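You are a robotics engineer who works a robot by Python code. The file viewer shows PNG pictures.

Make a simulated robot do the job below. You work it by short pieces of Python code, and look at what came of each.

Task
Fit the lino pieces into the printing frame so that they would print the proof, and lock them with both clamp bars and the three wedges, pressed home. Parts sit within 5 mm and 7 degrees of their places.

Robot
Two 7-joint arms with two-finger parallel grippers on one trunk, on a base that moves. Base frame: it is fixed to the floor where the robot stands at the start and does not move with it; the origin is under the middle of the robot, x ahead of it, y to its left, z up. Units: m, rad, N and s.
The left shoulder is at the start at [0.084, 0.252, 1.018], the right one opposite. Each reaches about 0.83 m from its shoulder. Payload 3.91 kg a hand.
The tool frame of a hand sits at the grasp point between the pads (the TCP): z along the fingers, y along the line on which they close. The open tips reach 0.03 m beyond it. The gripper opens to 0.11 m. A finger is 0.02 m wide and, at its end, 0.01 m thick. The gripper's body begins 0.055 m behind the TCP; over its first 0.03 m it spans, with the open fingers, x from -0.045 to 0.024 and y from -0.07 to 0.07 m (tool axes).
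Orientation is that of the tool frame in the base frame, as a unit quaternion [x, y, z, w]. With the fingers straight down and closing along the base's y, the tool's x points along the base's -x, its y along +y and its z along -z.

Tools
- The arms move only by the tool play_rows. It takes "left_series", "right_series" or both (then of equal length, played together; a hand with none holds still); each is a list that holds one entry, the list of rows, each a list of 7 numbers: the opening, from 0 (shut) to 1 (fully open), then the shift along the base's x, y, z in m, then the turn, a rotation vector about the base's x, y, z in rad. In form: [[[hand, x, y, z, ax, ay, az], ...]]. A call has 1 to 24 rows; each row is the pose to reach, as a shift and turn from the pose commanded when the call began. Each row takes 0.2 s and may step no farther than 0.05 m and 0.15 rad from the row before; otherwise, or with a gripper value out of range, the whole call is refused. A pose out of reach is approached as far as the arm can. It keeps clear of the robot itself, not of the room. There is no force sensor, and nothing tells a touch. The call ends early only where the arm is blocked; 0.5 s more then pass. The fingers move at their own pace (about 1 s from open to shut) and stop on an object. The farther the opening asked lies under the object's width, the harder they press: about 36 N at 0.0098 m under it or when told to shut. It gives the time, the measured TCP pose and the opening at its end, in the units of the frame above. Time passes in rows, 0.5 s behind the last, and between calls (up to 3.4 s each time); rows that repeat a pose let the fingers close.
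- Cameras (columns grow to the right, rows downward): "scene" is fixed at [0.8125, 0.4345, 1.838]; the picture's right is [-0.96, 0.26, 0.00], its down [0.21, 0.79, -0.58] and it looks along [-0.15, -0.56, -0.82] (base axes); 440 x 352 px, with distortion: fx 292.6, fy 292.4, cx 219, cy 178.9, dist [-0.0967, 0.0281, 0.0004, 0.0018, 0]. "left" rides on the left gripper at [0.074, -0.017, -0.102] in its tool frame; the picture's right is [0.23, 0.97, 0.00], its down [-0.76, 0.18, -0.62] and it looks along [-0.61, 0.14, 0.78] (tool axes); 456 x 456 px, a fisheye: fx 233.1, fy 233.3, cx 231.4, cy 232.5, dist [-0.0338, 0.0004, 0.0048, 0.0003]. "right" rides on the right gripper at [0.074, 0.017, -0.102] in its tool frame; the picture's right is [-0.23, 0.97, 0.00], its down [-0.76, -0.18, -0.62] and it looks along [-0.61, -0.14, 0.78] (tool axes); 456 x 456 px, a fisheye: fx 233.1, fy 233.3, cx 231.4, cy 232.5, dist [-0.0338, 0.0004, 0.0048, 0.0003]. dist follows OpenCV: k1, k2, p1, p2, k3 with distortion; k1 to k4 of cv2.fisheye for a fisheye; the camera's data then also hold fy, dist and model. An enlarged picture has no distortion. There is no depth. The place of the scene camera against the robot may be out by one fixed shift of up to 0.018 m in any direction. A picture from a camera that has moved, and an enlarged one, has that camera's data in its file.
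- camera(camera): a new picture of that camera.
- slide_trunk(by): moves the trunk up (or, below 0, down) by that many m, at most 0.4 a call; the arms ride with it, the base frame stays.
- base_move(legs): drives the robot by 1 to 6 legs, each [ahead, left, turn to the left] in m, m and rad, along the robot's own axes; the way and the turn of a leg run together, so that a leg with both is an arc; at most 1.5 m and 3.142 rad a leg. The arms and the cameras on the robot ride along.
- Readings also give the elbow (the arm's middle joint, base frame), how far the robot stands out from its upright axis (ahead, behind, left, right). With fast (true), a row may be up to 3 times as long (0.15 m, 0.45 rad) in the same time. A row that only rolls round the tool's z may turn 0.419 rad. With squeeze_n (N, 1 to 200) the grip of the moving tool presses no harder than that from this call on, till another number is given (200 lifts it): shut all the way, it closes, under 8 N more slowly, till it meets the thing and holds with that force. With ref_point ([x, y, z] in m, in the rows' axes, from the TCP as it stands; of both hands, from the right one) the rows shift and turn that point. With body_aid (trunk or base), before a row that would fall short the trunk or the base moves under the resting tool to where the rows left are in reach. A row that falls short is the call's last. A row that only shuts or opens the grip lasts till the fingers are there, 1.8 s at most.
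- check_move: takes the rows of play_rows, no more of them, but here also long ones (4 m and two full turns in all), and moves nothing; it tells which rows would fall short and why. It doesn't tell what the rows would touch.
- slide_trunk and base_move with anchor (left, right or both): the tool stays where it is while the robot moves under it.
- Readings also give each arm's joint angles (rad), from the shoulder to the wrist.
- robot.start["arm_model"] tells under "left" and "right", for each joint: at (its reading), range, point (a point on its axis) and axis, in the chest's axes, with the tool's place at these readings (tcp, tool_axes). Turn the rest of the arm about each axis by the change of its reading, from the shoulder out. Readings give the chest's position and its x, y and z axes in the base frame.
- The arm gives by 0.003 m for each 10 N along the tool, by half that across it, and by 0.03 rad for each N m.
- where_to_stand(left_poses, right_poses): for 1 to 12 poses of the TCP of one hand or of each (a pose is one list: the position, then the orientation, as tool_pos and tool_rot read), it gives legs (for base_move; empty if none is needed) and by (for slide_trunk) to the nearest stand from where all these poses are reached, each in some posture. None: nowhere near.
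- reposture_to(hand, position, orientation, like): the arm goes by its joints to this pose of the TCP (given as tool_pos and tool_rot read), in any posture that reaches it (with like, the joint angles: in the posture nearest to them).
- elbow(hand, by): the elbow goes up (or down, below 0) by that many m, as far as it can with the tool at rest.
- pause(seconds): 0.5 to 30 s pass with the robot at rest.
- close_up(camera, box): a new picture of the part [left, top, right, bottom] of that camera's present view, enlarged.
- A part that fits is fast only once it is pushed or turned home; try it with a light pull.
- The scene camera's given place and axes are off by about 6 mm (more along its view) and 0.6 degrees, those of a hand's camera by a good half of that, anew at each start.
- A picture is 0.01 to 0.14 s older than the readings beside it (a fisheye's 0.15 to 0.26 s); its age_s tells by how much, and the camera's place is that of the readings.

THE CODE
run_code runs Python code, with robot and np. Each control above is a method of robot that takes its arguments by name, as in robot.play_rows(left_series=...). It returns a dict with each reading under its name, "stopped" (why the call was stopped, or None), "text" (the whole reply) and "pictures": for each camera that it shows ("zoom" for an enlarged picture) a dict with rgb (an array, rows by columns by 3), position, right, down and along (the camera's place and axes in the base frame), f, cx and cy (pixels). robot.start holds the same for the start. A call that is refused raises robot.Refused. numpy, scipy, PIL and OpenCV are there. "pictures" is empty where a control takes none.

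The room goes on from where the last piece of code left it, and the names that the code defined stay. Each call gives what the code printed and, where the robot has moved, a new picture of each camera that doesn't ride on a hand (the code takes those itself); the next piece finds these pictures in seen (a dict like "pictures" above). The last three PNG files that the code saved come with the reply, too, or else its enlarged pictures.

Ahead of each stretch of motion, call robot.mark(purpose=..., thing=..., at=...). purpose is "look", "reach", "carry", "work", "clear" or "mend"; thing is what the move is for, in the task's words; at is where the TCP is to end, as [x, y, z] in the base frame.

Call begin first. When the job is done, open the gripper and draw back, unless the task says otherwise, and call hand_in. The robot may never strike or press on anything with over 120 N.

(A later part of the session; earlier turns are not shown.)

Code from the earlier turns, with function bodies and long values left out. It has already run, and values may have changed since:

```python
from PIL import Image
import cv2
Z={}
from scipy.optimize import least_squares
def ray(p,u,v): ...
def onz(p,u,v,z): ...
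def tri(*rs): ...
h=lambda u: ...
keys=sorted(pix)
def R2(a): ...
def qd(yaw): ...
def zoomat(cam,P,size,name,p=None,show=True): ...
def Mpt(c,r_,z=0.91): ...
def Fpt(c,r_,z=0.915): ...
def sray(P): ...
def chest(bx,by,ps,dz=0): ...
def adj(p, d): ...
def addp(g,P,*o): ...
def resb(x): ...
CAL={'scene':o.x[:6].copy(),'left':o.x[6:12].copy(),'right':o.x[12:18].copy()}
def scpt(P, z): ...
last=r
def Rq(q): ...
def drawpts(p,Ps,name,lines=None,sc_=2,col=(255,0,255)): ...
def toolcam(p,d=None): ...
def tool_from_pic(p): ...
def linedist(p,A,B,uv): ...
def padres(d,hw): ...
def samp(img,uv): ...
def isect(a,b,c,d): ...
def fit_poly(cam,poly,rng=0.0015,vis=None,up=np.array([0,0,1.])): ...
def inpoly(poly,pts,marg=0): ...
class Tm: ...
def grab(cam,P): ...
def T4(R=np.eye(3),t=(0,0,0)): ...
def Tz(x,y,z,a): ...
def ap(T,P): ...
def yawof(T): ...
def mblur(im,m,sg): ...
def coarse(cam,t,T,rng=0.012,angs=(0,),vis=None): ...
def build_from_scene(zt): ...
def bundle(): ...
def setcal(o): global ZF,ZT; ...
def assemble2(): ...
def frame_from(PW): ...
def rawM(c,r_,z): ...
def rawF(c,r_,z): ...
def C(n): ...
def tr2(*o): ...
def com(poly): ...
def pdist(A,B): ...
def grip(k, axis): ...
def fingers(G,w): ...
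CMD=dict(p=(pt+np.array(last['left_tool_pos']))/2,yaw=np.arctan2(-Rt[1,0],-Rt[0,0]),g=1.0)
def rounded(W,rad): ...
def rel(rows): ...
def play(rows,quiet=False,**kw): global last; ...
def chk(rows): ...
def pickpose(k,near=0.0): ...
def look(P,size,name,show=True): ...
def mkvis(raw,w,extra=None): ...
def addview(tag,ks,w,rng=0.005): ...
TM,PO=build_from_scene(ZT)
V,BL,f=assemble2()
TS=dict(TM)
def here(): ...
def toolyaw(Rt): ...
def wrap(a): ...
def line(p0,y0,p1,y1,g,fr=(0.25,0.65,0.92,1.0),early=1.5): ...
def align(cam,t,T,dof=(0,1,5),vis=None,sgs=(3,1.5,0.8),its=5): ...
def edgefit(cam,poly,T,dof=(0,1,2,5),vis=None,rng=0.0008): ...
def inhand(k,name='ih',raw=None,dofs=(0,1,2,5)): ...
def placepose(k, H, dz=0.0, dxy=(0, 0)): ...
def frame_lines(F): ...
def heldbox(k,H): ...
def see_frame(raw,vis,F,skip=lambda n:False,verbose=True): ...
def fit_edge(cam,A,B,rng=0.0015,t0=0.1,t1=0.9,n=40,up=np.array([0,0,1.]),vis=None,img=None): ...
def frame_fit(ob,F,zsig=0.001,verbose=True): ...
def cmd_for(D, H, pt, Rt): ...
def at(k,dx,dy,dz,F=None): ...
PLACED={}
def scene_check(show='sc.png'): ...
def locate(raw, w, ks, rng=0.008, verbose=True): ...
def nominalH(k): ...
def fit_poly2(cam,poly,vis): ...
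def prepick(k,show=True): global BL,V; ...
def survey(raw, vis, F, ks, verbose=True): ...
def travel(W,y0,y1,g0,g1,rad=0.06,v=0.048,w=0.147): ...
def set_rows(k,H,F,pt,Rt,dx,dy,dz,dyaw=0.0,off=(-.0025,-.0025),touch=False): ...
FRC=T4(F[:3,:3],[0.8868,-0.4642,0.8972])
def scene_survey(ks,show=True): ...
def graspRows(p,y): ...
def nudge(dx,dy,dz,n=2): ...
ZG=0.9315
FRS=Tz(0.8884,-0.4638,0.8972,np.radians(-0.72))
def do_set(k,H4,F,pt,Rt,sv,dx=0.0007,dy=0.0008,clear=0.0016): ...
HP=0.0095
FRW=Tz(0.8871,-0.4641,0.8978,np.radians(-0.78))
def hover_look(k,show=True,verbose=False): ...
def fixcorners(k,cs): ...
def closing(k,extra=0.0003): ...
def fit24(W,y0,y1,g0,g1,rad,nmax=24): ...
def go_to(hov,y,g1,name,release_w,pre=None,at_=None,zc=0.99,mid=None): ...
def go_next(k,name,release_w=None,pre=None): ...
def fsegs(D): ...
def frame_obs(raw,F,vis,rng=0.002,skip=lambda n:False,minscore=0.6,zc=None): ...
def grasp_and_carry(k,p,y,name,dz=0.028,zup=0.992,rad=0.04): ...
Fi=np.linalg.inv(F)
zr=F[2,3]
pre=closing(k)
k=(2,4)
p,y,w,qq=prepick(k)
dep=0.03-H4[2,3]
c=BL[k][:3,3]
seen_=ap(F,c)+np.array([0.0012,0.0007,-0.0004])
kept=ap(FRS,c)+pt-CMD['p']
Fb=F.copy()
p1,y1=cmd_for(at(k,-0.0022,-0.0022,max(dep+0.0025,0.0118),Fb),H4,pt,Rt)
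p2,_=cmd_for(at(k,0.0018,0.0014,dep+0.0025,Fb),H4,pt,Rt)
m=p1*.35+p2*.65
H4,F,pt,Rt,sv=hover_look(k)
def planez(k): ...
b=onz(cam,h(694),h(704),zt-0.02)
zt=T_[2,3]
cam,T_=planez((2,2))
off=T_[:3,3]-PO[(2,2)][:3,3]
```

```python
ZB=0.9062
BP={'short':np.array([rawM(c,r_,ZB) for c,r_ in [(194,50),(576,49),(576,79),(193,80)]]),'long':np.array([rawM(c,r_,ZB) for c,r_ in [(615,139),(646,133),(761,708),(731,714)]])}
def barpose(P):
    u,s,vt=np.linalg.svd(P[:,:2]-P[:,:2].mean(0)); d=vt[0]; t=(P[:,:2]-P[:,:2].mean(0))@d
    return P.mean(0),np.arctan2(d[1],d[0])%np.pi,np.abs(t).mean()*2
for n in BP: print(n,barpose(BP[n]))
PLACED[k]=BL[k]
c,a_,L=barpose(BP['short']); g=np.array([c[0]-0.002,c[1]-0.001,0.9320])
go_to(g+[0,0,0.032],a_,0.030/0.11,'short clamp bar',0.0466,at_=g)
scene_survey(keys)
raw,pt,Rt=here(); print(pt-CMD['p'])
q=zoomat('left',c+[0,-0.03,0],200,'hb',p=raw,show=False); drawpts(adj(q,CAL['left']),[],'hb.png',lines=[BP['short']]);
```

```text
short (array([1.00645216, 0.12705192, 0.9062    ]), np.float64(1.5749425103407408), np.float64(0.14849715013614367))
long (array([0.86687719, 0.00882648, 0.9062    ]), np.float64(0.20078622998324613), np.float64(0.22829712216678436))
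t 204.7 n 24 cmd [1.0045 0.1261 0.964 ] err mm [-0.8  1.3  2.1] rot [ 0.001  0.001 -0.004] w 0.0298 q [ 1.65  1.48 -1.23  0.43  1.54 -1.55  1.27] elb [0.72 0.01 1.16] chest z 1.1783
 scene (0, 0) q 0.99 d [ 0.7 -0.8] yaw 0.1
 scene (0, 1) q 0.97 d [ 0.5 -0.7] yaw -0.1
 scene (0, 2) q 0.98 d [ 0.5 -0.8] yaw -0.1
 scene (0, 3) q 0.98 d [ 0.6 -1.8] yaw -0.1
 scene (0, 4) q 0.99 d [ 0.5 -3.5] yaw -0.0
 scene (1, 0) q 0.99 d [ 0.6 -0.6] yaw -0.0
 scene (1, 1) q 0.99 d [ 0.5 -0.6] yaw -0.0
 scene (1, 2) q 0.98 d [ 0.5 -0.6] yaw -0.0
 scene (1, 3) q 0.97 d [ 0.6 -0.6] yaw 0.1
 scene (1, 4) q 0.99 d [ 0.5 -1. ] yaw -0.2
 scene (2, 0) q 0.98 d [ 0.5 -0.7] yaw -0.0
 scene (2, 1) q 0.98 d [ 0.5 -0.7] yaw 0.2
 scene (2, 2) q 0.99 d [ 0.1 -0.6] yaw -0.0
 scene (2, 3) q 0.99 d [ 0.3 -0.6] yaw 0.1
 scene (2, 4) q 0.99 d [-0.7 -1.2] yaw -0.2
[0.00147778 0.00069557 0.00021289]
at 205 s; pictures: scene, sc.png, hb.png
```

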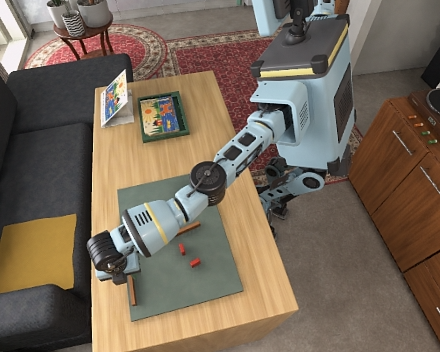

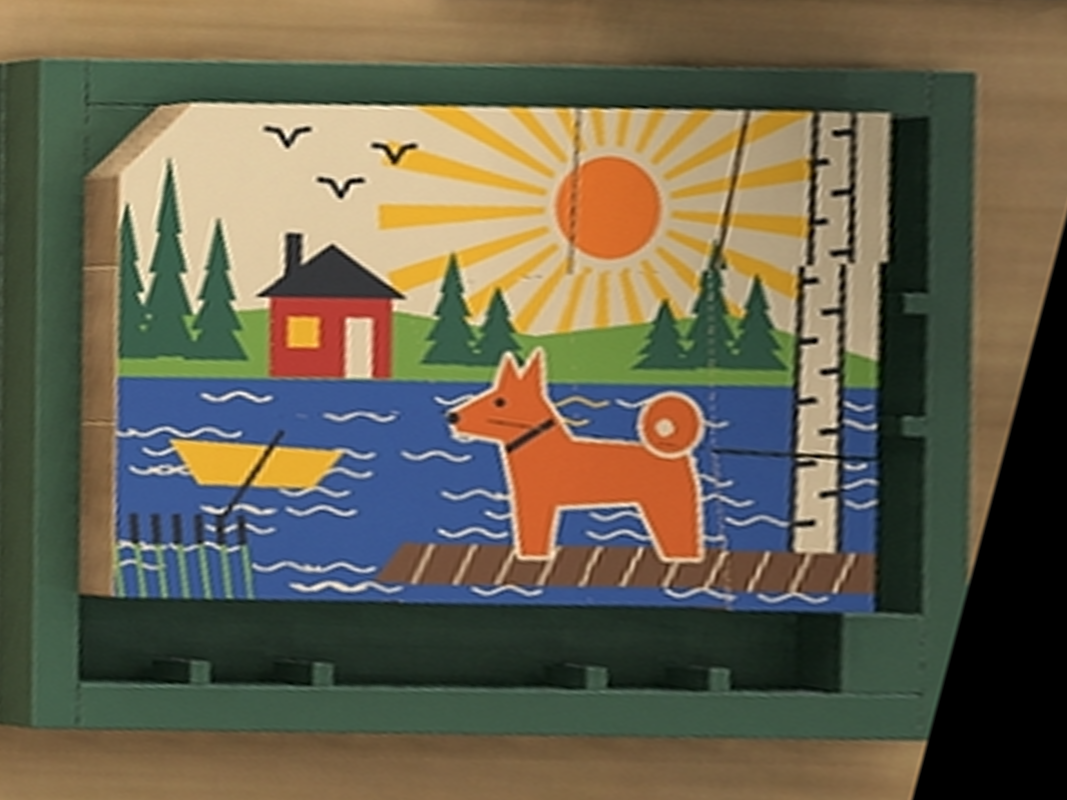

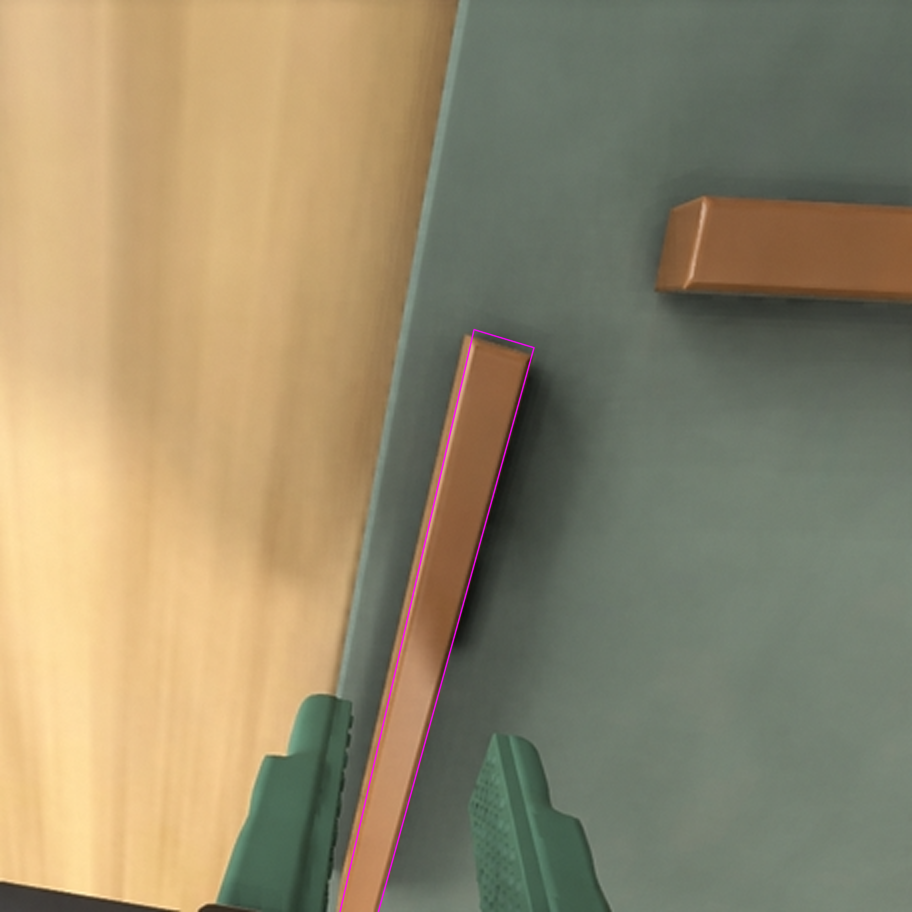

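```python
g=np.array([1.0052,0.1274,0.9320]); y=CMD['yaw']
robot.mark(purpose='reach',thing='short clamp bar',at=g.tolist())
r=play(graspRows(g,y),squeeze_n=20)
def bar_in_hand(L,dep,name='bh',W=0.012):
    raw,pt,Rt=here(); TT=T4(Rt,pt); z=0.03-dep
    q=zoomat('left',ap(TT,[L/2-0.012,0,z]),100,name,p=raw,show=False); cam=toolcam(q); up=np.array([0,0,1.])
    e=fit_edge(cam,[L/2,-W/2,z],[L/2,W/2,z],0.0035,t0=0.2,t1=0.8,up=up)
    s1=fit_edge(cam,[L/2-0.002,W/2,z],[L/2-0.03,W/2,z],0.0018,up=up); s2=fit_edge(cam,[L/2-0.002,-W/2,z+0.02],[L/2-0.03,-W/2,z+0.02],0.0018,up=up)
    for n,v in (('end',e),('+y top',s1),('-y foot',s2)): print(n,None if v is None else ((v[0]*1000).round(2),(v[1]*1000).round(2),round(v[2],2)))
    drawpts(cam,[],name+'.png',lines=[[v[0],v[1]] for v in (e,s1,s2) if v is not None])
    return e,s1,s2
e,s1,s2=bar_in_hand(0.1483,0.005)
```

```text
t 207.3 n 5 cmd [1.0052 0.1274 0.932 ] err mm [-1.  -0.6  1.4] rot [0.001 0.001 0.   ] w 0.0111 q [ 1.53  1.44 -1.23  0.36  1.64 -1.48  1.24] elb [ 0.73 -0.    1.15] chest z 1.1783
end (array([73.1, -3.6, 25. ]), array([73.1,  3.6, 25. ]), 0.85)
+y top (array([69.35,  6.18, 25.  ]), array([46.95,  6.18, 25.  ]), 0.91)
-y foot (array([69.35, -5.82, 45.  ]), array([46.95, -5.82, 45.  ]), 0.93)
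at 207 s; pictures: scene, bh.png
```

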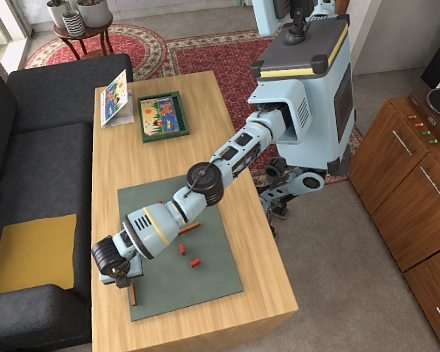

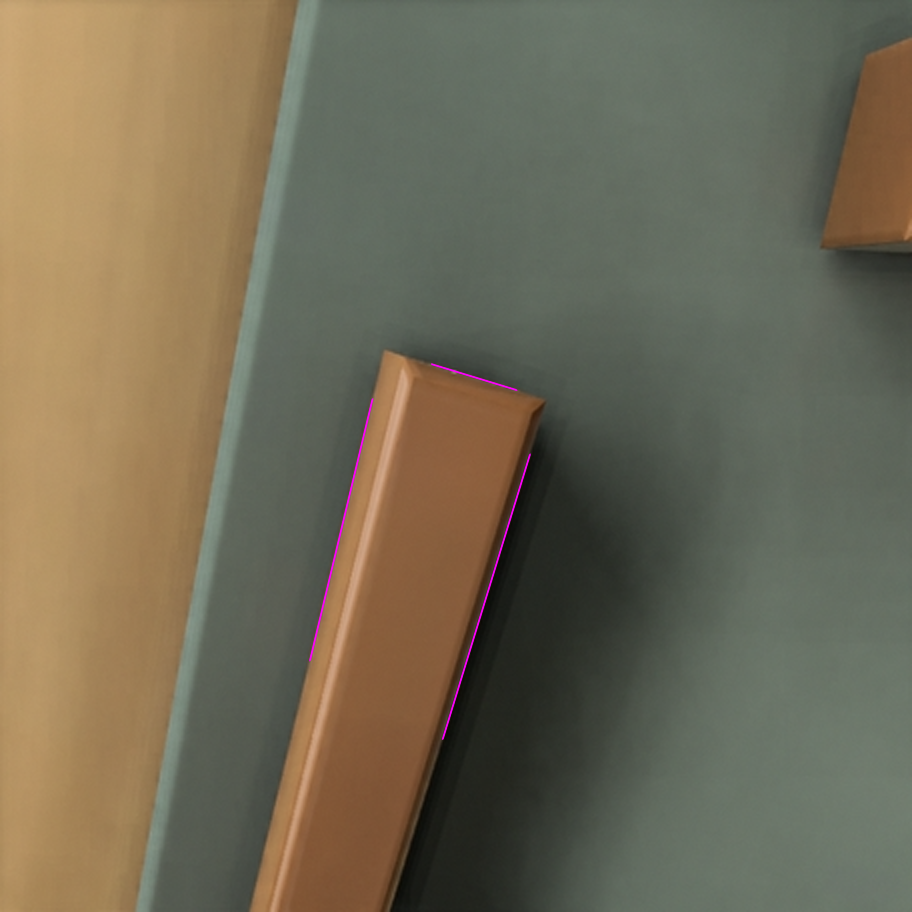

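```python
BAR=dict(L=0.1483,end=0.0731,dep=0.005,yaw=0.0)
def tcp_for(F,X,Y,zbottom,dep,hgt=0.02): return ap(F,[X,Y,HP-0.02+zbottom+hgt-dep+0.03])
hp=tcp_for(FRC,-0.0761,-0.2395,0.025,BAR['dep']); hy=yawof(FRC)
up=CMD['p'].copy(); up[2]=0.995; up[0]-=0.004; ov=hp.copy(); ov[2]=0.992
rows,kw=fit24([CMD['p'],up,ov,hp],CMD['yaw'],hy,0,0,0.04); assert chk(rows)
robot.mark(purpose='carry',thing='short clamp bar',at=(hp-[0,0,0.018]).tolist())
play(rows,**kw)
def bar_look(B,pts,show=True):
    raw,pt,Rt=here(); z=0.03-B['dep']; hb=([B['end']-B['L']-.001,-.007,z-.001],[B['end']+.001,.007,z+B.get('h',0.02)+.001])
    vis=mkvis(raw,last['left_grip_width'],[hb]+B.get('extra',[]))
    F=see_frame(raw,vis,FRW,lambda n:n[:4]=='farI' or n[:5]=='leftI',verbose=False)
    sv=survey(raw,vis,F,list(PLACED),verbose=False); Fi=np.linalg.inv(F@T4(t=(0,0,HP)))
    sv={j:v for j,v in sv.items() if v[2]>0.96 and abs((Fi@v[1])[2,3])<0.004}
    zs=[(Fi@v[1])[2,3] for v in sv.values() if v[3]>0.35]
    print('laid:',' '.join('%d%d(%.1f,%.1f)'%(*j,*(((Fi@v[0])[:2,3]-BL[j][:2,3])*1000)) for j,v in sv.items()),'dz %.1f'%(np.median(zs)*1000 if zs else 99))
    TF=np.linalg.inv(F)@T4(Rt,pt); print('bias',((pt-CMD['p'])*1000).round(1),'TCP in frame',(TF[:3,3]*1000).round(1),'yaw %.2f'%np.degrees(toolyaw(TF[:3,:3])),'tilt',np.degrees(TF[:2,2]).round(2))
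    for nm,x in (('near end',B['end']),('far end',B['end']-B['L'])):
        P=ap(TF,[x,0.0002,z+B.get('h',0.02)]); print(' ',nm,'foot',(P[:2]*1000).round(1),'above floor %.1f'%((P[2]-HP+0.02)*1000))
    for i,(P,s) in enumerate(pts): zoomat('left',ap(F,P),s,'bl%d'%i,p=raw)
    return F,TF,pt,Rt
e,s1,s2=bar_in_hand(0.1483,0.005)
F,TF,pt,Rt=bar_look(BAR,[([-0.15,-0.238,0],100),([-0.08,-0.238,0],200)])
```

```text
t 212.4 n 24 cmd [ 0.8073 -0.7026  0.9567] err mm [0.8 0.5 1.2] rot [ 0.002 -0.002  0.006] w 0.0111 q [ 1.85  0.12 -1.31  0.7   1.3  -1.63  1.31] elb [ 0.7  -0.42  1.14] chest z 1.1782
end (array([73.1, -3.6, 25. ]), array([73.1,  3.6, 25. ]), 0.93)
+y top (array([69.35,  7.26, 25.  ]), array([46.95,  7.08, 25.  ]), 0.87)
-y foot (array([69.35, -5.82, 45.  ]), array([46.95, -5.82, 45.  ]), 0.95)
frame at [ 0.8873 -0.4659  0.8993] -0.7 n 13
laid: 00(-0.6,-1.6) 01(-0.5,-0.8) 02(-0.7,0.1) 03(-0.6,-0.6) 10(0.1,-1.3) 11(-0.1,-0.5) 12(-0.1,0.1) 13(-0.0,0.6) 14(-0.1,0.8) 21(0.5,-0.9) 22(0.0,0.1) 23(0.3,0.8) 24(-0.8,0.7) dz -2.0
bias [ 0.3 -0.3 -0.1] TCP in frame [ -76.7 -238.    57.3] yaw 0.23 tilt [ 0.   -0.04]
  near end foot [-149.8 -238.1] above floor 22.8
  far end foot [  -1.5 -237.5] above floor 22.8
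at 212 s; pictures: scene, bh.png, bl0.png, bl1.png
```

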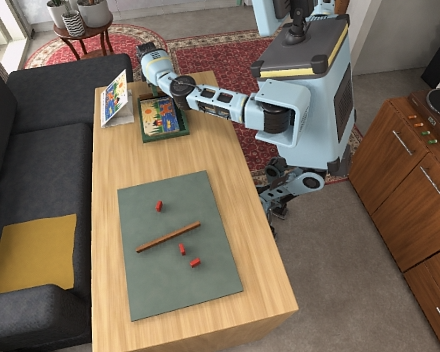

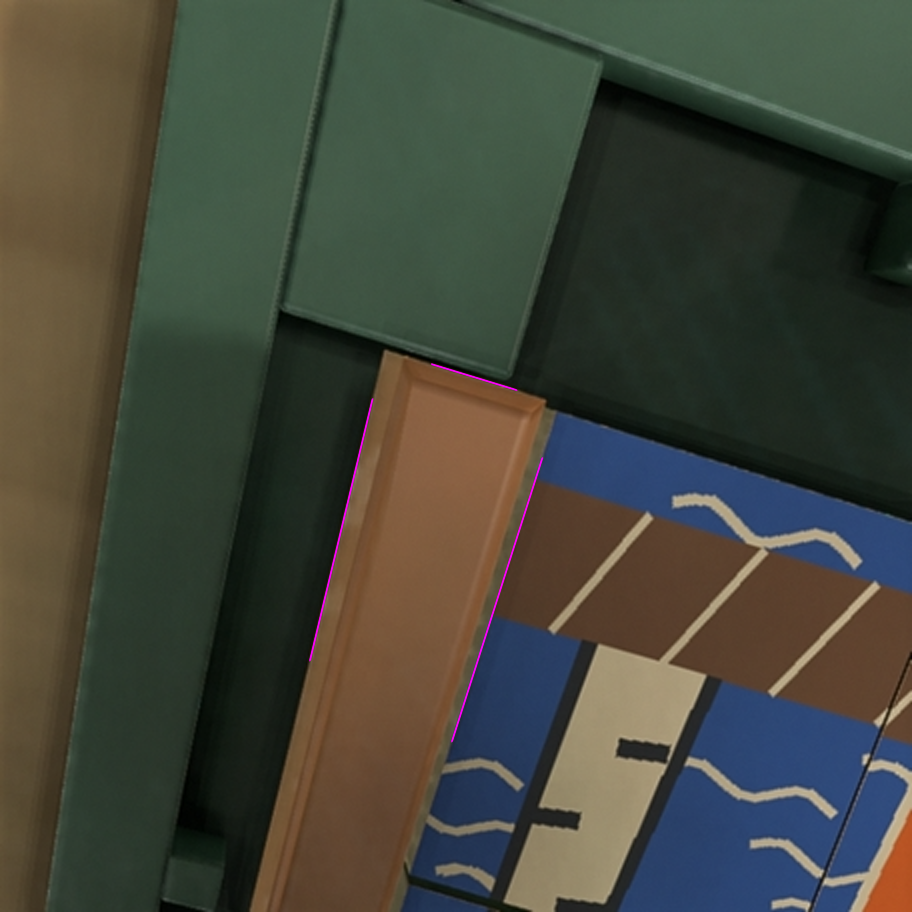

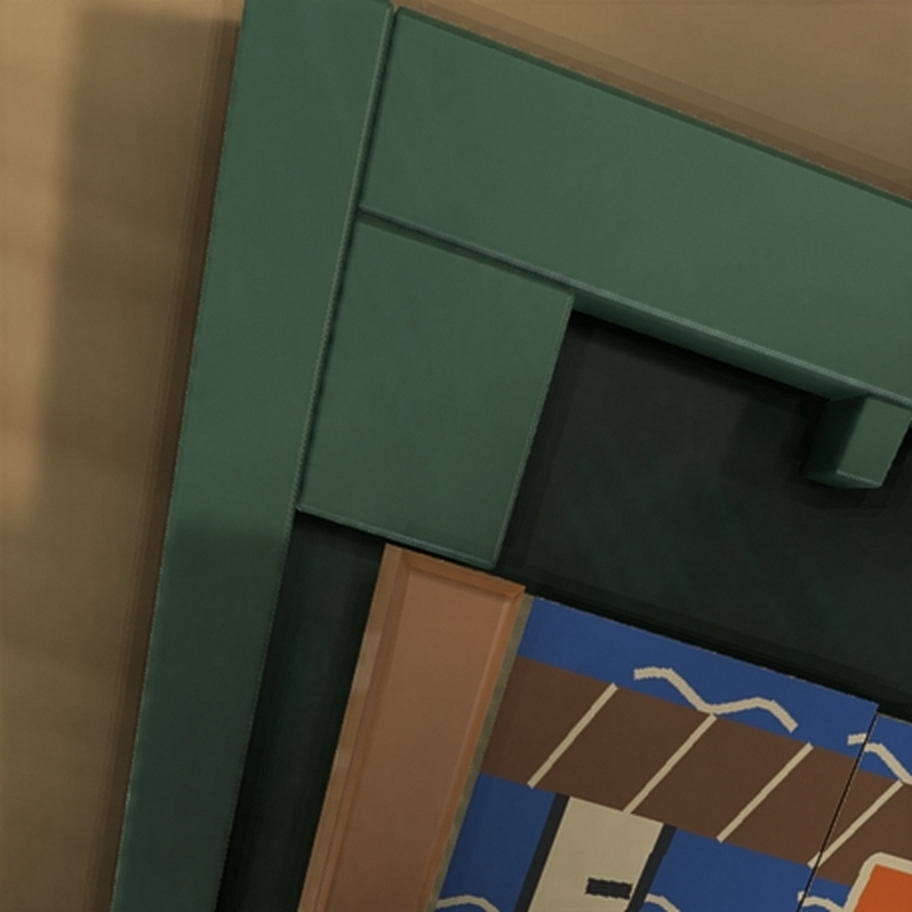

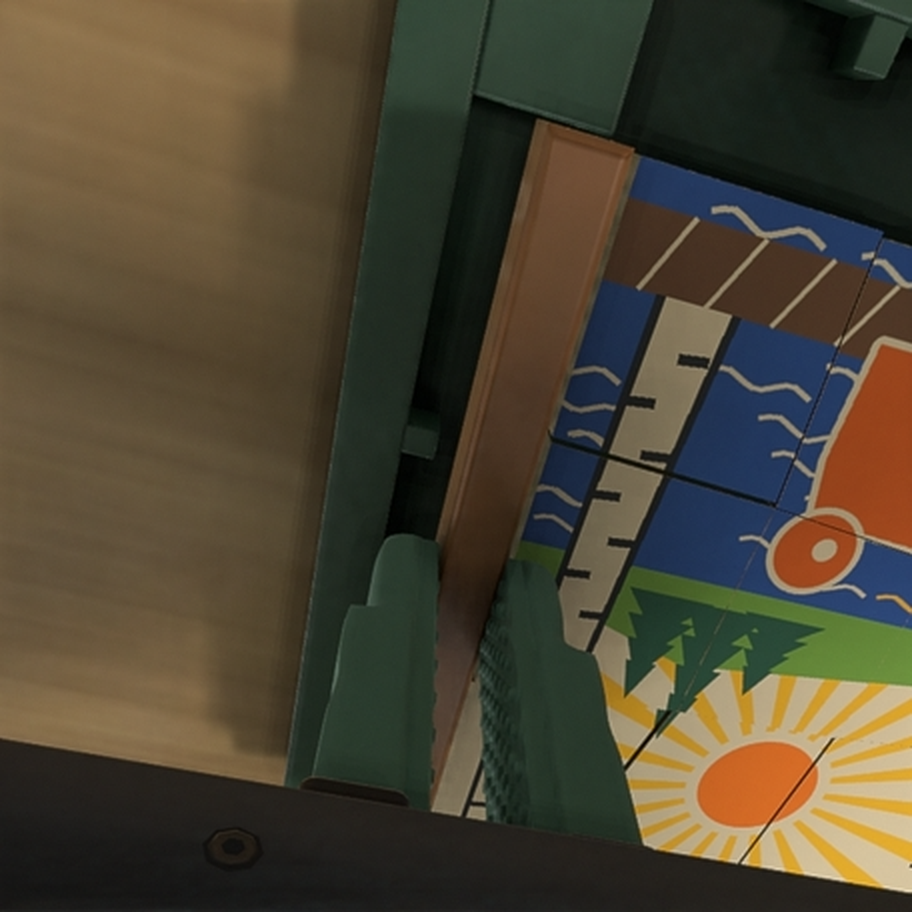

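```python
HOME=np.array([0.0011,0.0010])   # where a packed piece lies in my frame axes
LOOSE={(0,3),(0,4),(2,4),(1,4)}
def refine_by_pieces(raw,vis,F):
    sv=survey(raw,vis,F,list(PLACED),verbose=False); Fi=np.linalg.inv(F@T4(t=(0,0,HP)))
    sv={j:v for j,v in sv.items() if v[2]>0.95 and abs((Fi@v[1])[2,3])<0.005 and v[3]>0.35}
    use=[j for j in sv if j not in LOOSE]; o_=adj(raw,CAL['left'])['position']
    if len(use)<2: print('too few pieces'); return F,sv
    A=np.vstack([ap(BL[j],TM[j].poly*0.7)+[*HOME,HP] for j in use]); B=np.vstack([ap(sv[j][1],TM[j].poly*0.7) for j in use]); d=(B-o_)/np.linalg.norm(B-o_,axis=1)[:,None]
    mk=lambda x:F@T4(cv2.Rodrigues(x[3:])[0],x[:3])
    o=least_squares(lambda x:np.r_[np.cross(ap(mk(x),A)-o_,d).ravel()/0.0003,x[3:5]/0.002],np.zeros(6),x_scale=0.001,loss='soft_l1'); F2=mk(o.x); Fi=np.linalg.inv(F2); s=''
    for j,v in sv.items():
        c=ap(Fi,v[1][:3,3]); oo=ap(Fi,o_); c=oo+(c-oo)*(HP-oo[2])/(c[2]-oo[2]); s+=' %d%d(%.1f,%.1f)'%(*j,*((c[:2]-BL[j][:2,3]-HOME)*1000))
    print('by pieces',(o.x*1000).round(1),'off home:',s); return F2,sv
def bar_look(B,pts,show=True):
    raw,pt,Rt=here(); z=0.03-B['dep']; hb=([B['end']-B['L']-.001,-.007,z-.001],[B['end']+.001,.007,z+B.get('h',0.02)+.001])
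    vis=mkvis(raw,last['left_grip_width'],[hb]+B.get('extra',[]))
    F,sv=refine_by_pieces(raw,vis,FRW)
    TF=np.linalg.inv(F)@T4(Rt,pt); print('bias',((pt-CMD['p'])*1000).round(1),'TCP in frame',(TF[:3,3]*1000).round(1),'yaw %.2f'%np.degrees(toolyaw(TF[:3,:3])),'tilt',np.degrees(TF[:2,2]).round(2))
    for nm,x in (('near end',B['end']),('far end',B['end']-B['L'])):
        P=ap(TF,[x,0.0002,z+B.get('h',0.02)]); print(' ',nm,'foot',(P[:2]*1000).round(1),'above floor %.1f'%((P[2]-HP+0.02)*1000))
    for i,(P,s) in enumerate(pts): zoomat('left',ap(F,P),s,'bl%d'%i,p=raw)
    globals()['RAW'],globals()['VIS']=raw,vis
    return F,TF,pt,Rt
def edge_in_frame(F,a,b,rng=0.002,t0=.15,t1=.85):
    A,B=ap(F,a),ap(F,b); cam=adj(zoomat('left',(A+B)/2,80,'tmp',p=RAW,show=False),CAL['left']); e=fit_edge(cam,A,B,rng,t0,t1,vis=VIS)
    return None if e is None else ((ap(np.linalg.inv(F),e[0])[:2]*1000).round(1),(ap(np.linalg.inv(F),e[1])[:2]*1000).round(1),round(e[2],2))
F,TF,pt,Rt=bar_look(BAR,[])
print('block edge',edge_in_frame(F,[-.1502,-.244,0],[-.1502,-.254,0]))
def shift(dx,dy,dz,fr=(0.3,0.72,0.96,1,1),dyaw=0.0,early=1.5):
    return line(CMD['p'],CMD['yaw'],CMD['p']+FRC[:3,:3]@np.array([dx,dy,dz]),CMD['yaw']+dyaw,CMD['g'],fr=fr,early=early)
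play(shift(0.0008,-0.0005,-0.012,dyaw=-0.004))
F,TF,pt,Rt=bar_look(BAR,[([-0.15,-0.238,0],100)])
print('block edge',edge_in_frame(F,[-.1502,-.244,0],[-.1502,-.254,0]))
```

```text
by pieces [ 0.1 -1.4 -0.5 -2.1 -0.4 -0.9] off home:  00(-0.2,-0.1) 01(0.1,-0.0) 02(-0.0,-0.0) 03(0.1,-1.1) 10(0.1,0.0) 11(0.1,0.1) 12(0.1,0.1) 13(0.2,0.1) 14(0.1,-0.1) 21(0.1,-0.1) 22(-0.4,-0.1) 23(-0.1,-0.0) 24(-1.0,-0.5)
bias [ 0.3 -0.3 -0.1] TCP in frame [ -76.  -238.7   58.8] yaw 0.36 tilt [-0.02  0.08]
  near end foot [-149.1 -238.9] above floor 24.3
  far end foot [  -0.8 -237.9] above floor 24.3
block edge (array([-149.5, -245.5]), array([-149.5, -252.5]), 0.93)
t 213.5 n 5 cmd [ 0.8081 -0.7031  0.9447] err mm [ 0.2 -1.3  0.5] rot [0.    0.    0.002] w 0.0111 q [ 1.84  0.1  -1.31  0.68  1.3  -1.61  1.29] elb [ 0.7  -0.42  1.13] chest z 1.1782
by pieces [ 0.   0.1 -0.  -1.2  0.6 -1.8] off home:  00(-0.2,-0.1) 01(0.0,-0.0) 02(-0.1,-0.1) 03(0.1,-1.1) 10(0.1,0.0) 11(0.1,0.1) 12(0.0,0.1) 13(0.2,0.0) 14(0.2,-0.2) 21(0.1,-0.1) 22(-0.3,-0.0) 23(-0.1,0.0) 24(-1.0,-0.5)
bias [ 0.2 -0.3 -1.6] TCP in frame [ -75.1 -240.6   45. ] yaw -0.14 tilt [-0.01  0.04]
  near end foot [-148.2 -240.2] above floor 10.6
  far end foot [   0.1 -240.5] above floor 10.5
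block edge (array([-149.5, -245.5]), array([-149.5, -252.5]), 0.93)
at 214 s; pictures: scene, bl0.png
```

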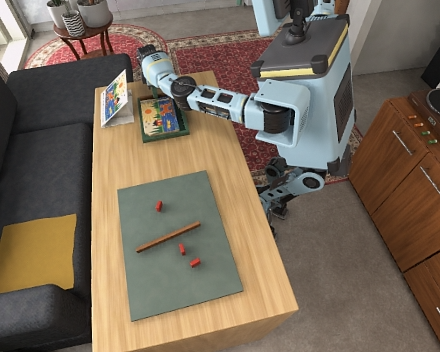

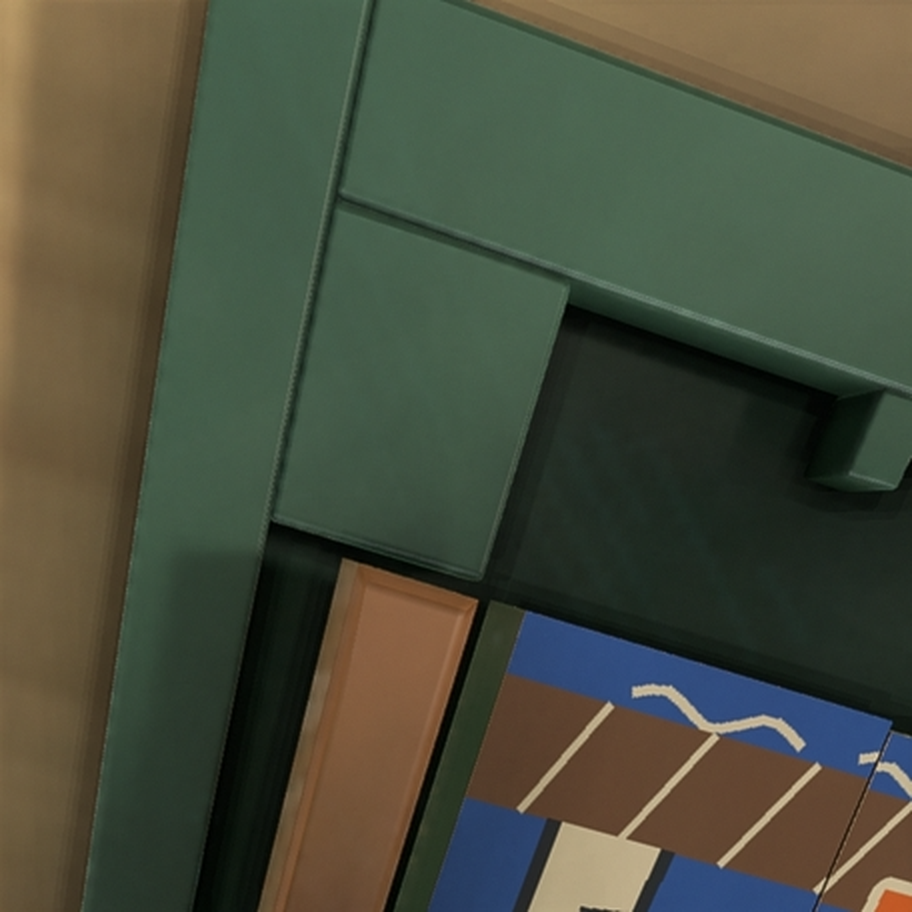

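```python
R_=FRC[:3,:3]; p0=CMD['p'].copy(); y=CMD['yaw']
rows=[[0,*(p0+R_@np.array(d)),y] for d in [(-.0001,.0018,0),(-.0002,.0034,-.002),(-.0002,.0056,-.0029),(-.0002,.0076,-.003),(-.0002,.0086,-.003),(-.0002,.0086,-.003)]]
play(rows)
F,TF,pt,Rt=bar_look(BAR,[([-0.15,-0.238,0],100),([-0.08,-0.225,0],200)])
```

```text
t 214.8 n 6 cmd [ 0.8081 -0.6945  0.9417] err mm [-0.1  0.1  0.9] rot [0.    0.    0.002] w 0.0111 q [ 1.82  0.15 -1.31  0.76  1.29 -1.62  1.32] elb [ 0.71 -0.4   1.13] chest z 1.1782
by pieces [ 1.1  0.6  2.  -0.9 -0.1 -2.4] off home:  00(-0.2,-0.0) 01(0.1,-0.0) 02(-0.1,-0.1) 03(-0.1,-0.1) 10(0.1,0.1) 11(0.1,0.1) 12(0.1,0.0) 13(0.2,0.1) 14(0.1,0.2) 21(0.1,-0.1) 22(-0.4,-0.1) 23(-0.1,0.0) 24(-1.0,0.1)
bias [ 1.3 -0.2  0.6] TCP in frame [ -75.1 -232.5   42.3] yaw -0.03 tilt [ 0.02 -0.03]
  near end foot [-148.2 -232.3] above floor 7.8
  far end foot [   0.1 -232.3] above floor 7.8
at 215 s; pictures: scene, bl0.png, bl1.png
```

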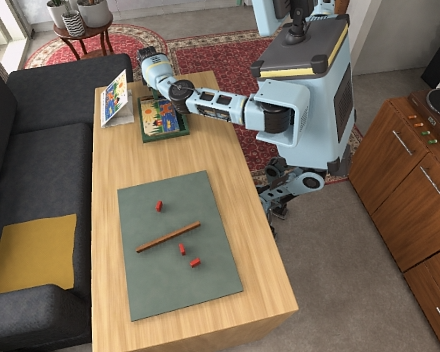

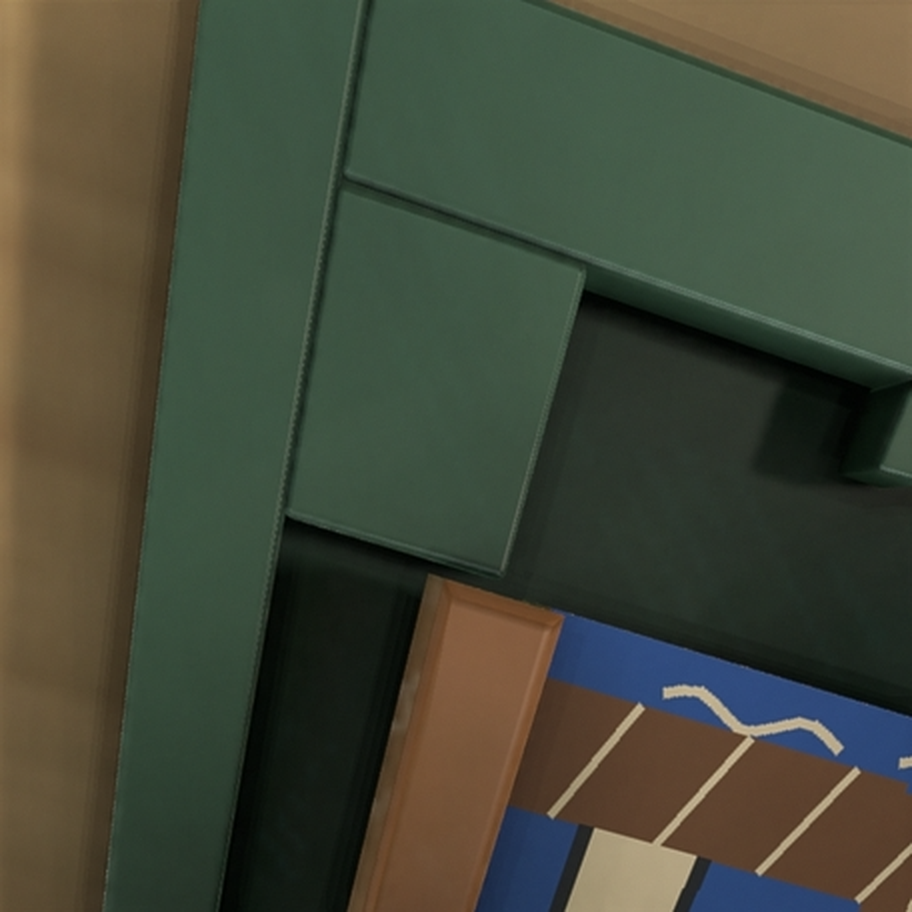

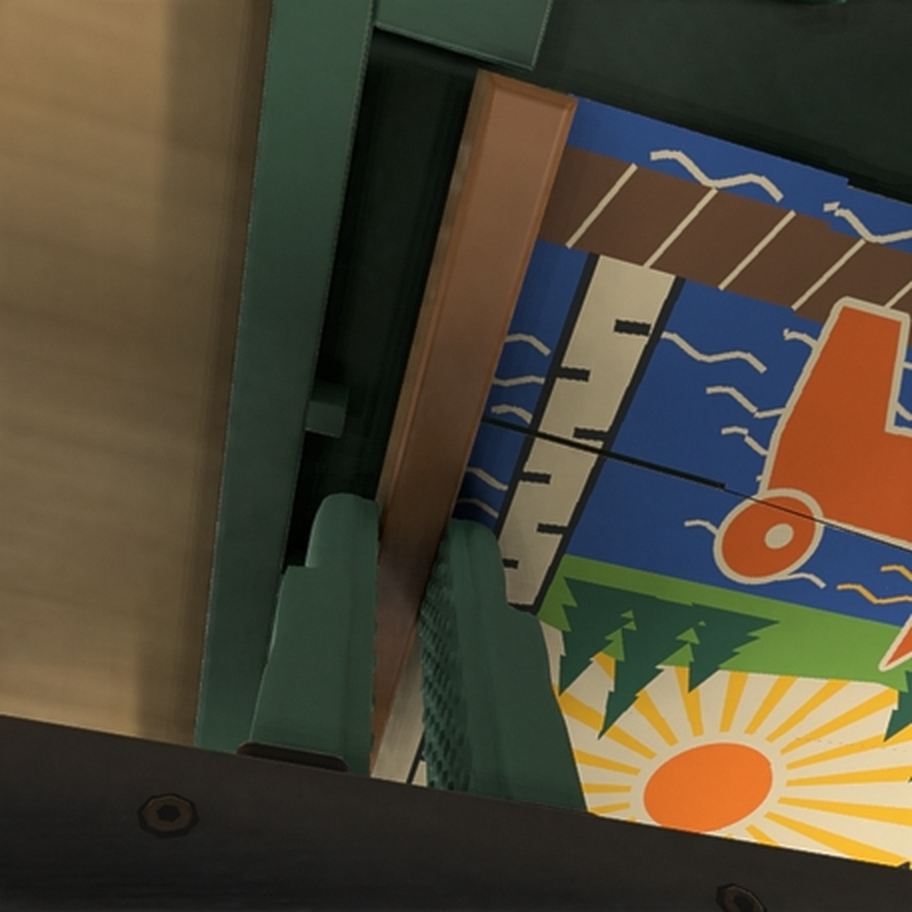

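```python
LOOSE={(2,4)}
c,a_,L=barpose(BP['long']); g=np.array([c[0]-0.0015,c[1]-0.0005,0.9320])
go_to(g+[0,0,0.032],a_,0.030/0.11,'long clamp bar',0.008,at_=g)
scene_survey([(0,3),(0,4),(1,4),(2,4)])
raw,pt,Rt=here(); print(pt-CMD['p'])
q=zoomat('left',c+[-0.045,-0.01,0],220,'hb',p=raw,show=False); drawpts(adj(q,CAL['left']),[],'hb.png',lines=[BP['long']]);
```

```text
t 219.5 n 21 cmd [0.8654 0.0083 0.964 ] err mm [-0.8 -1.   0.8] rot [ 0.002 -0.002 -0.   ] w 0.0299 q [ 1.63  2.04 -1.44  1.74  1.69 -1.36  0.65] elb [0.58 0.11 1.22] chest z 1.1787
 scene (0, 3) q 0.98 d [ 0.5 -0.8] yaw -0.1
 scene (0, 4) q 0.99 d [ 0.3 -0.7] yaw -0.1
 scene (1, 4) q 0.99 d [ 0.4 -0.7] yaw -0.2
 scene (2, 4) q 0.99 d [-0.8 -0.7] yaw -0.1
[-0.0002586  -0.00073026 -0.00010539]
at 220 s; pictures: scene, sc.png, hb.png
```

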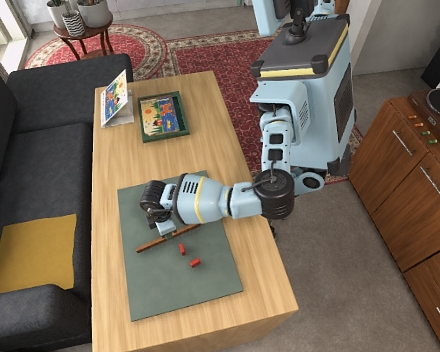

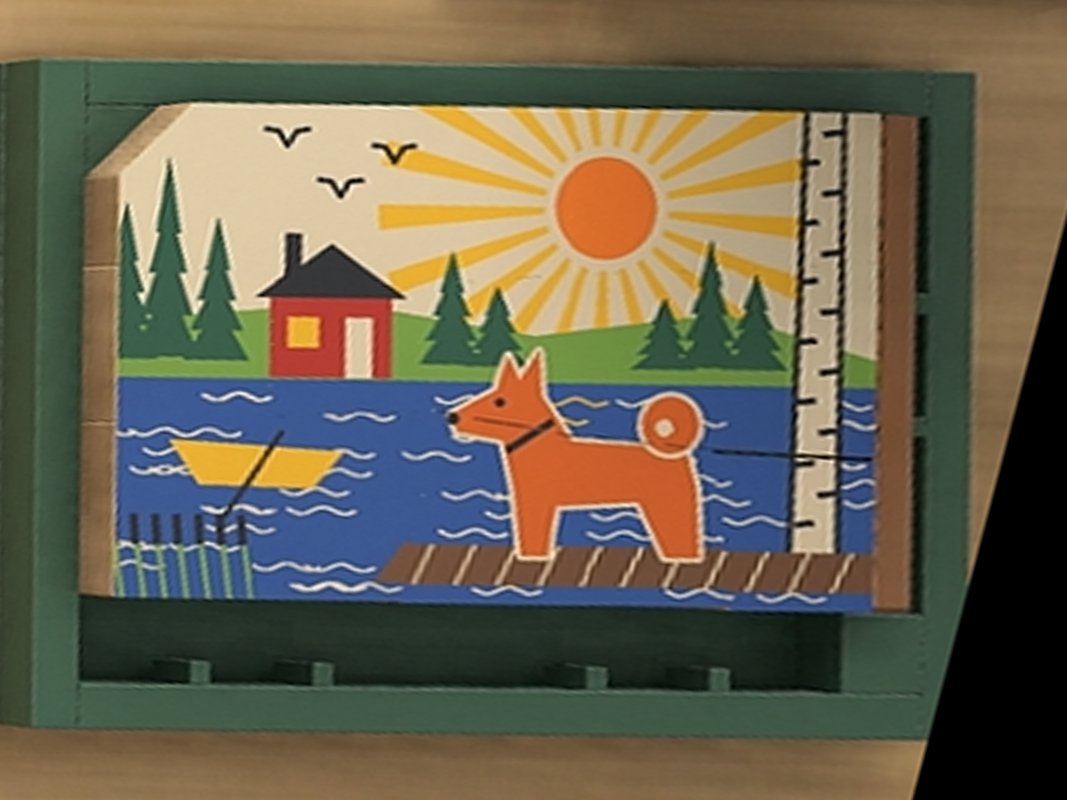

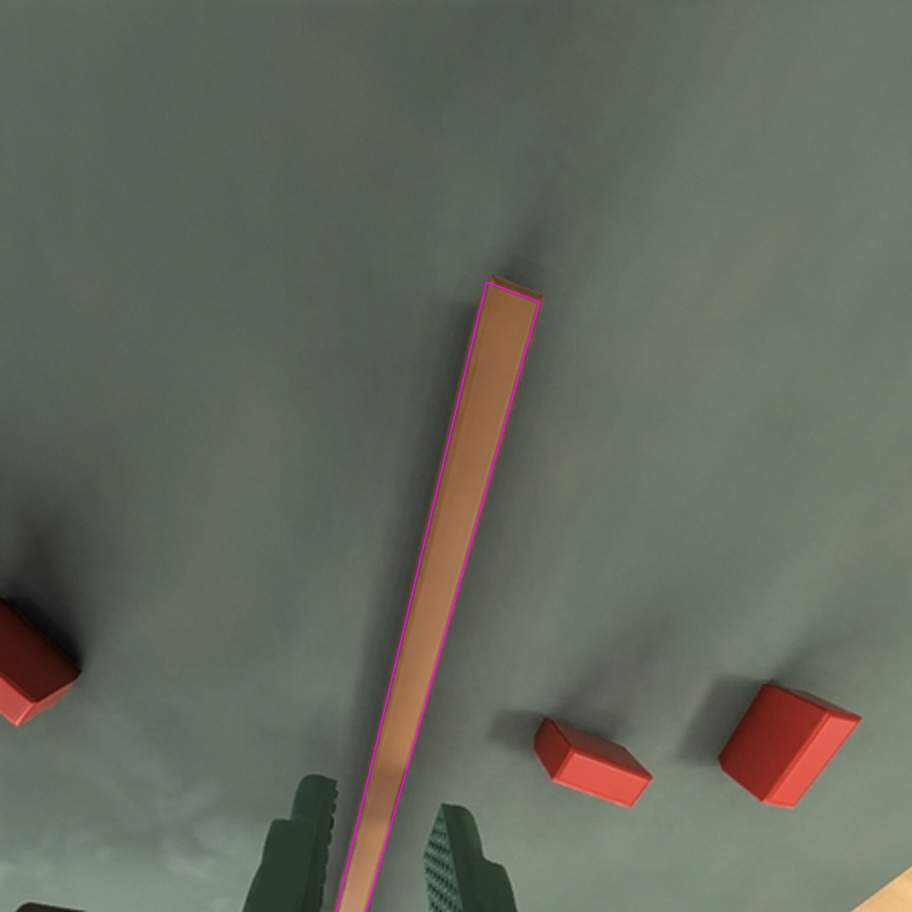

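```python
g=np.array([0.8657,0.0086,0.9320]); y=CMD['yaw']
robot.mark(purpose='reach',thing='long clamp bar',at=g.tolist())
r=play(graspRows(g,y),squeeze_n=20)
e,s1,s2=bar_in_hand(0.2283,0.005)
```

```text
t 222.2 n 5 cmd [0.8657 0.0086 0.932 ] err mm [-0.4  1.1  0.2] rot [ 0.004 -0.002 -0.   ] w 0.0111 q [ 1.61  2.01 -1.53  1.72  1.68 -1.26  0.65] elb [0.59 0.11 1.21] chest z 1.1786
end (array([114.62,  -3.6 ,  25.  ]), array([114.62,   3.6 ,  25.  ]), 0.83)
+y top (array([109.35,   5.34,  25.  ]), array([86.95,  5.04, 25.  ]), 0.77)
-y foot (array([109.35,  -5.52,  45.  ]), array([86.95, -5.52, 45.  ]), 0.85)
at 222 s; pictures: scene, bh.png
```

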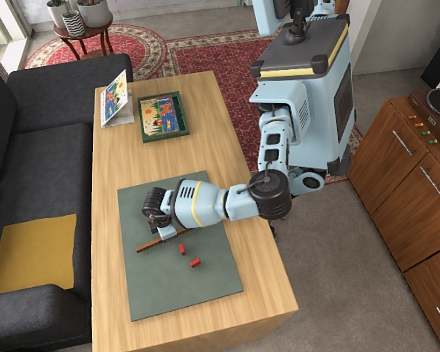

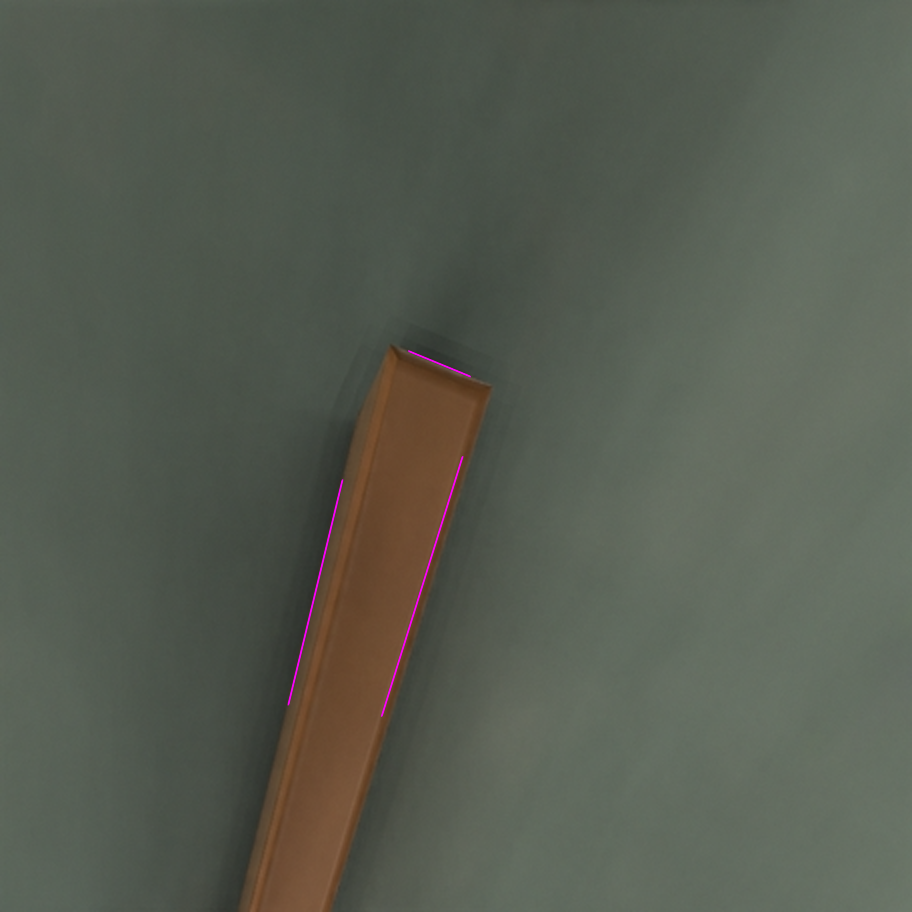

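```python
BAR=dict(L=0.2283,end=0.1147,dep=0.005)
hp=tcp_for(FRC,-0.158,-0.1152,0.0245,BAR['dep']); hy=yawof(FRC)-np.pi/2
up=CMD['p'].copy(); up[2]=1.0; ov=hp.copy(); ov[2]=0.995
rows,kw=fit24([CMD['p'],up,ov,hp],CMD['yaw'],hy,0,0,0.035); assert chk(rows)
robot.mark(purpose='carry',thing='long clamp bar',at=(hp-[0,0,0.018]).tolist())
play(rows,**kw)
e,s1,s2=bar_in_hand(0.2283,0.005)
F,TF,pt,Rt=bar_look(BAR,[([-0.158,-0.005,0],100),([-0.158,-0.09,0],220)])
print('left wall',edge_in_frame(F,[-.150,0.0012,0],[-.173,0.0012,0]),'rib',edge_in_frame(F,[-.1665,-.034,0],[-.1665,-.039,0]))
```

```text
t 226.3 n 19 cmd [ 0.7272 -0.5772  0.9562] err mm [ 1.2 -0.3  1.7] rot [-0.003  0.003 -0.   ] w 0.0111 q [ 1.73  0.58 -1.3   1.68  1.38 -1.72  0.22] elb [ 0.77 -0.27  1.11] chest z 1.1781
end (array([114.62,  -3.6 ,  25.  ]), array([114.62,   3.6 ,  25.  ]), 0.93)
+y top (array([109.35,   6.18,  25.  ]), array([86.95,  6.18, 25.  ]), 0.95)
-y foot (array([109.35,  -5.7 ,  45.  ]), array([86.95, -5.7 , 45.  ]), 0.92)
by pieces [-0.5 -0.7  0.9  0.4 -0.9 -0.5] off home:  01(0.0,-0.0) 02(-0.0,-0.0) 03(0.0,-0.1) 10(-0.0,0.0) 11(0.2,0.1) 12(0.0,0.1) 13(0.1,0.1) 20(-0.0,-0.1) 21(0.1,-0.1) 22(-0.5,0.0)
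bias [0.6 0.6 0.2] TCP in frame [-157.2 -114.    57.9] yaw -90.12 tilt [-0.29 -0.21]
  near end foot [-157.     0.5] above floor 23.0
  far end foot [-157.5 -227.8] above floor 23.8
left wall (array([-163.8,    0.8]), array([-169.5,    0.8]), 0.8) rib (array([-167.4,  -34.8]), array([-167.4,  -38.3]), 0.92)
at 226 s; pictures: scene, bh.png, bl0.png, bl1.png
```

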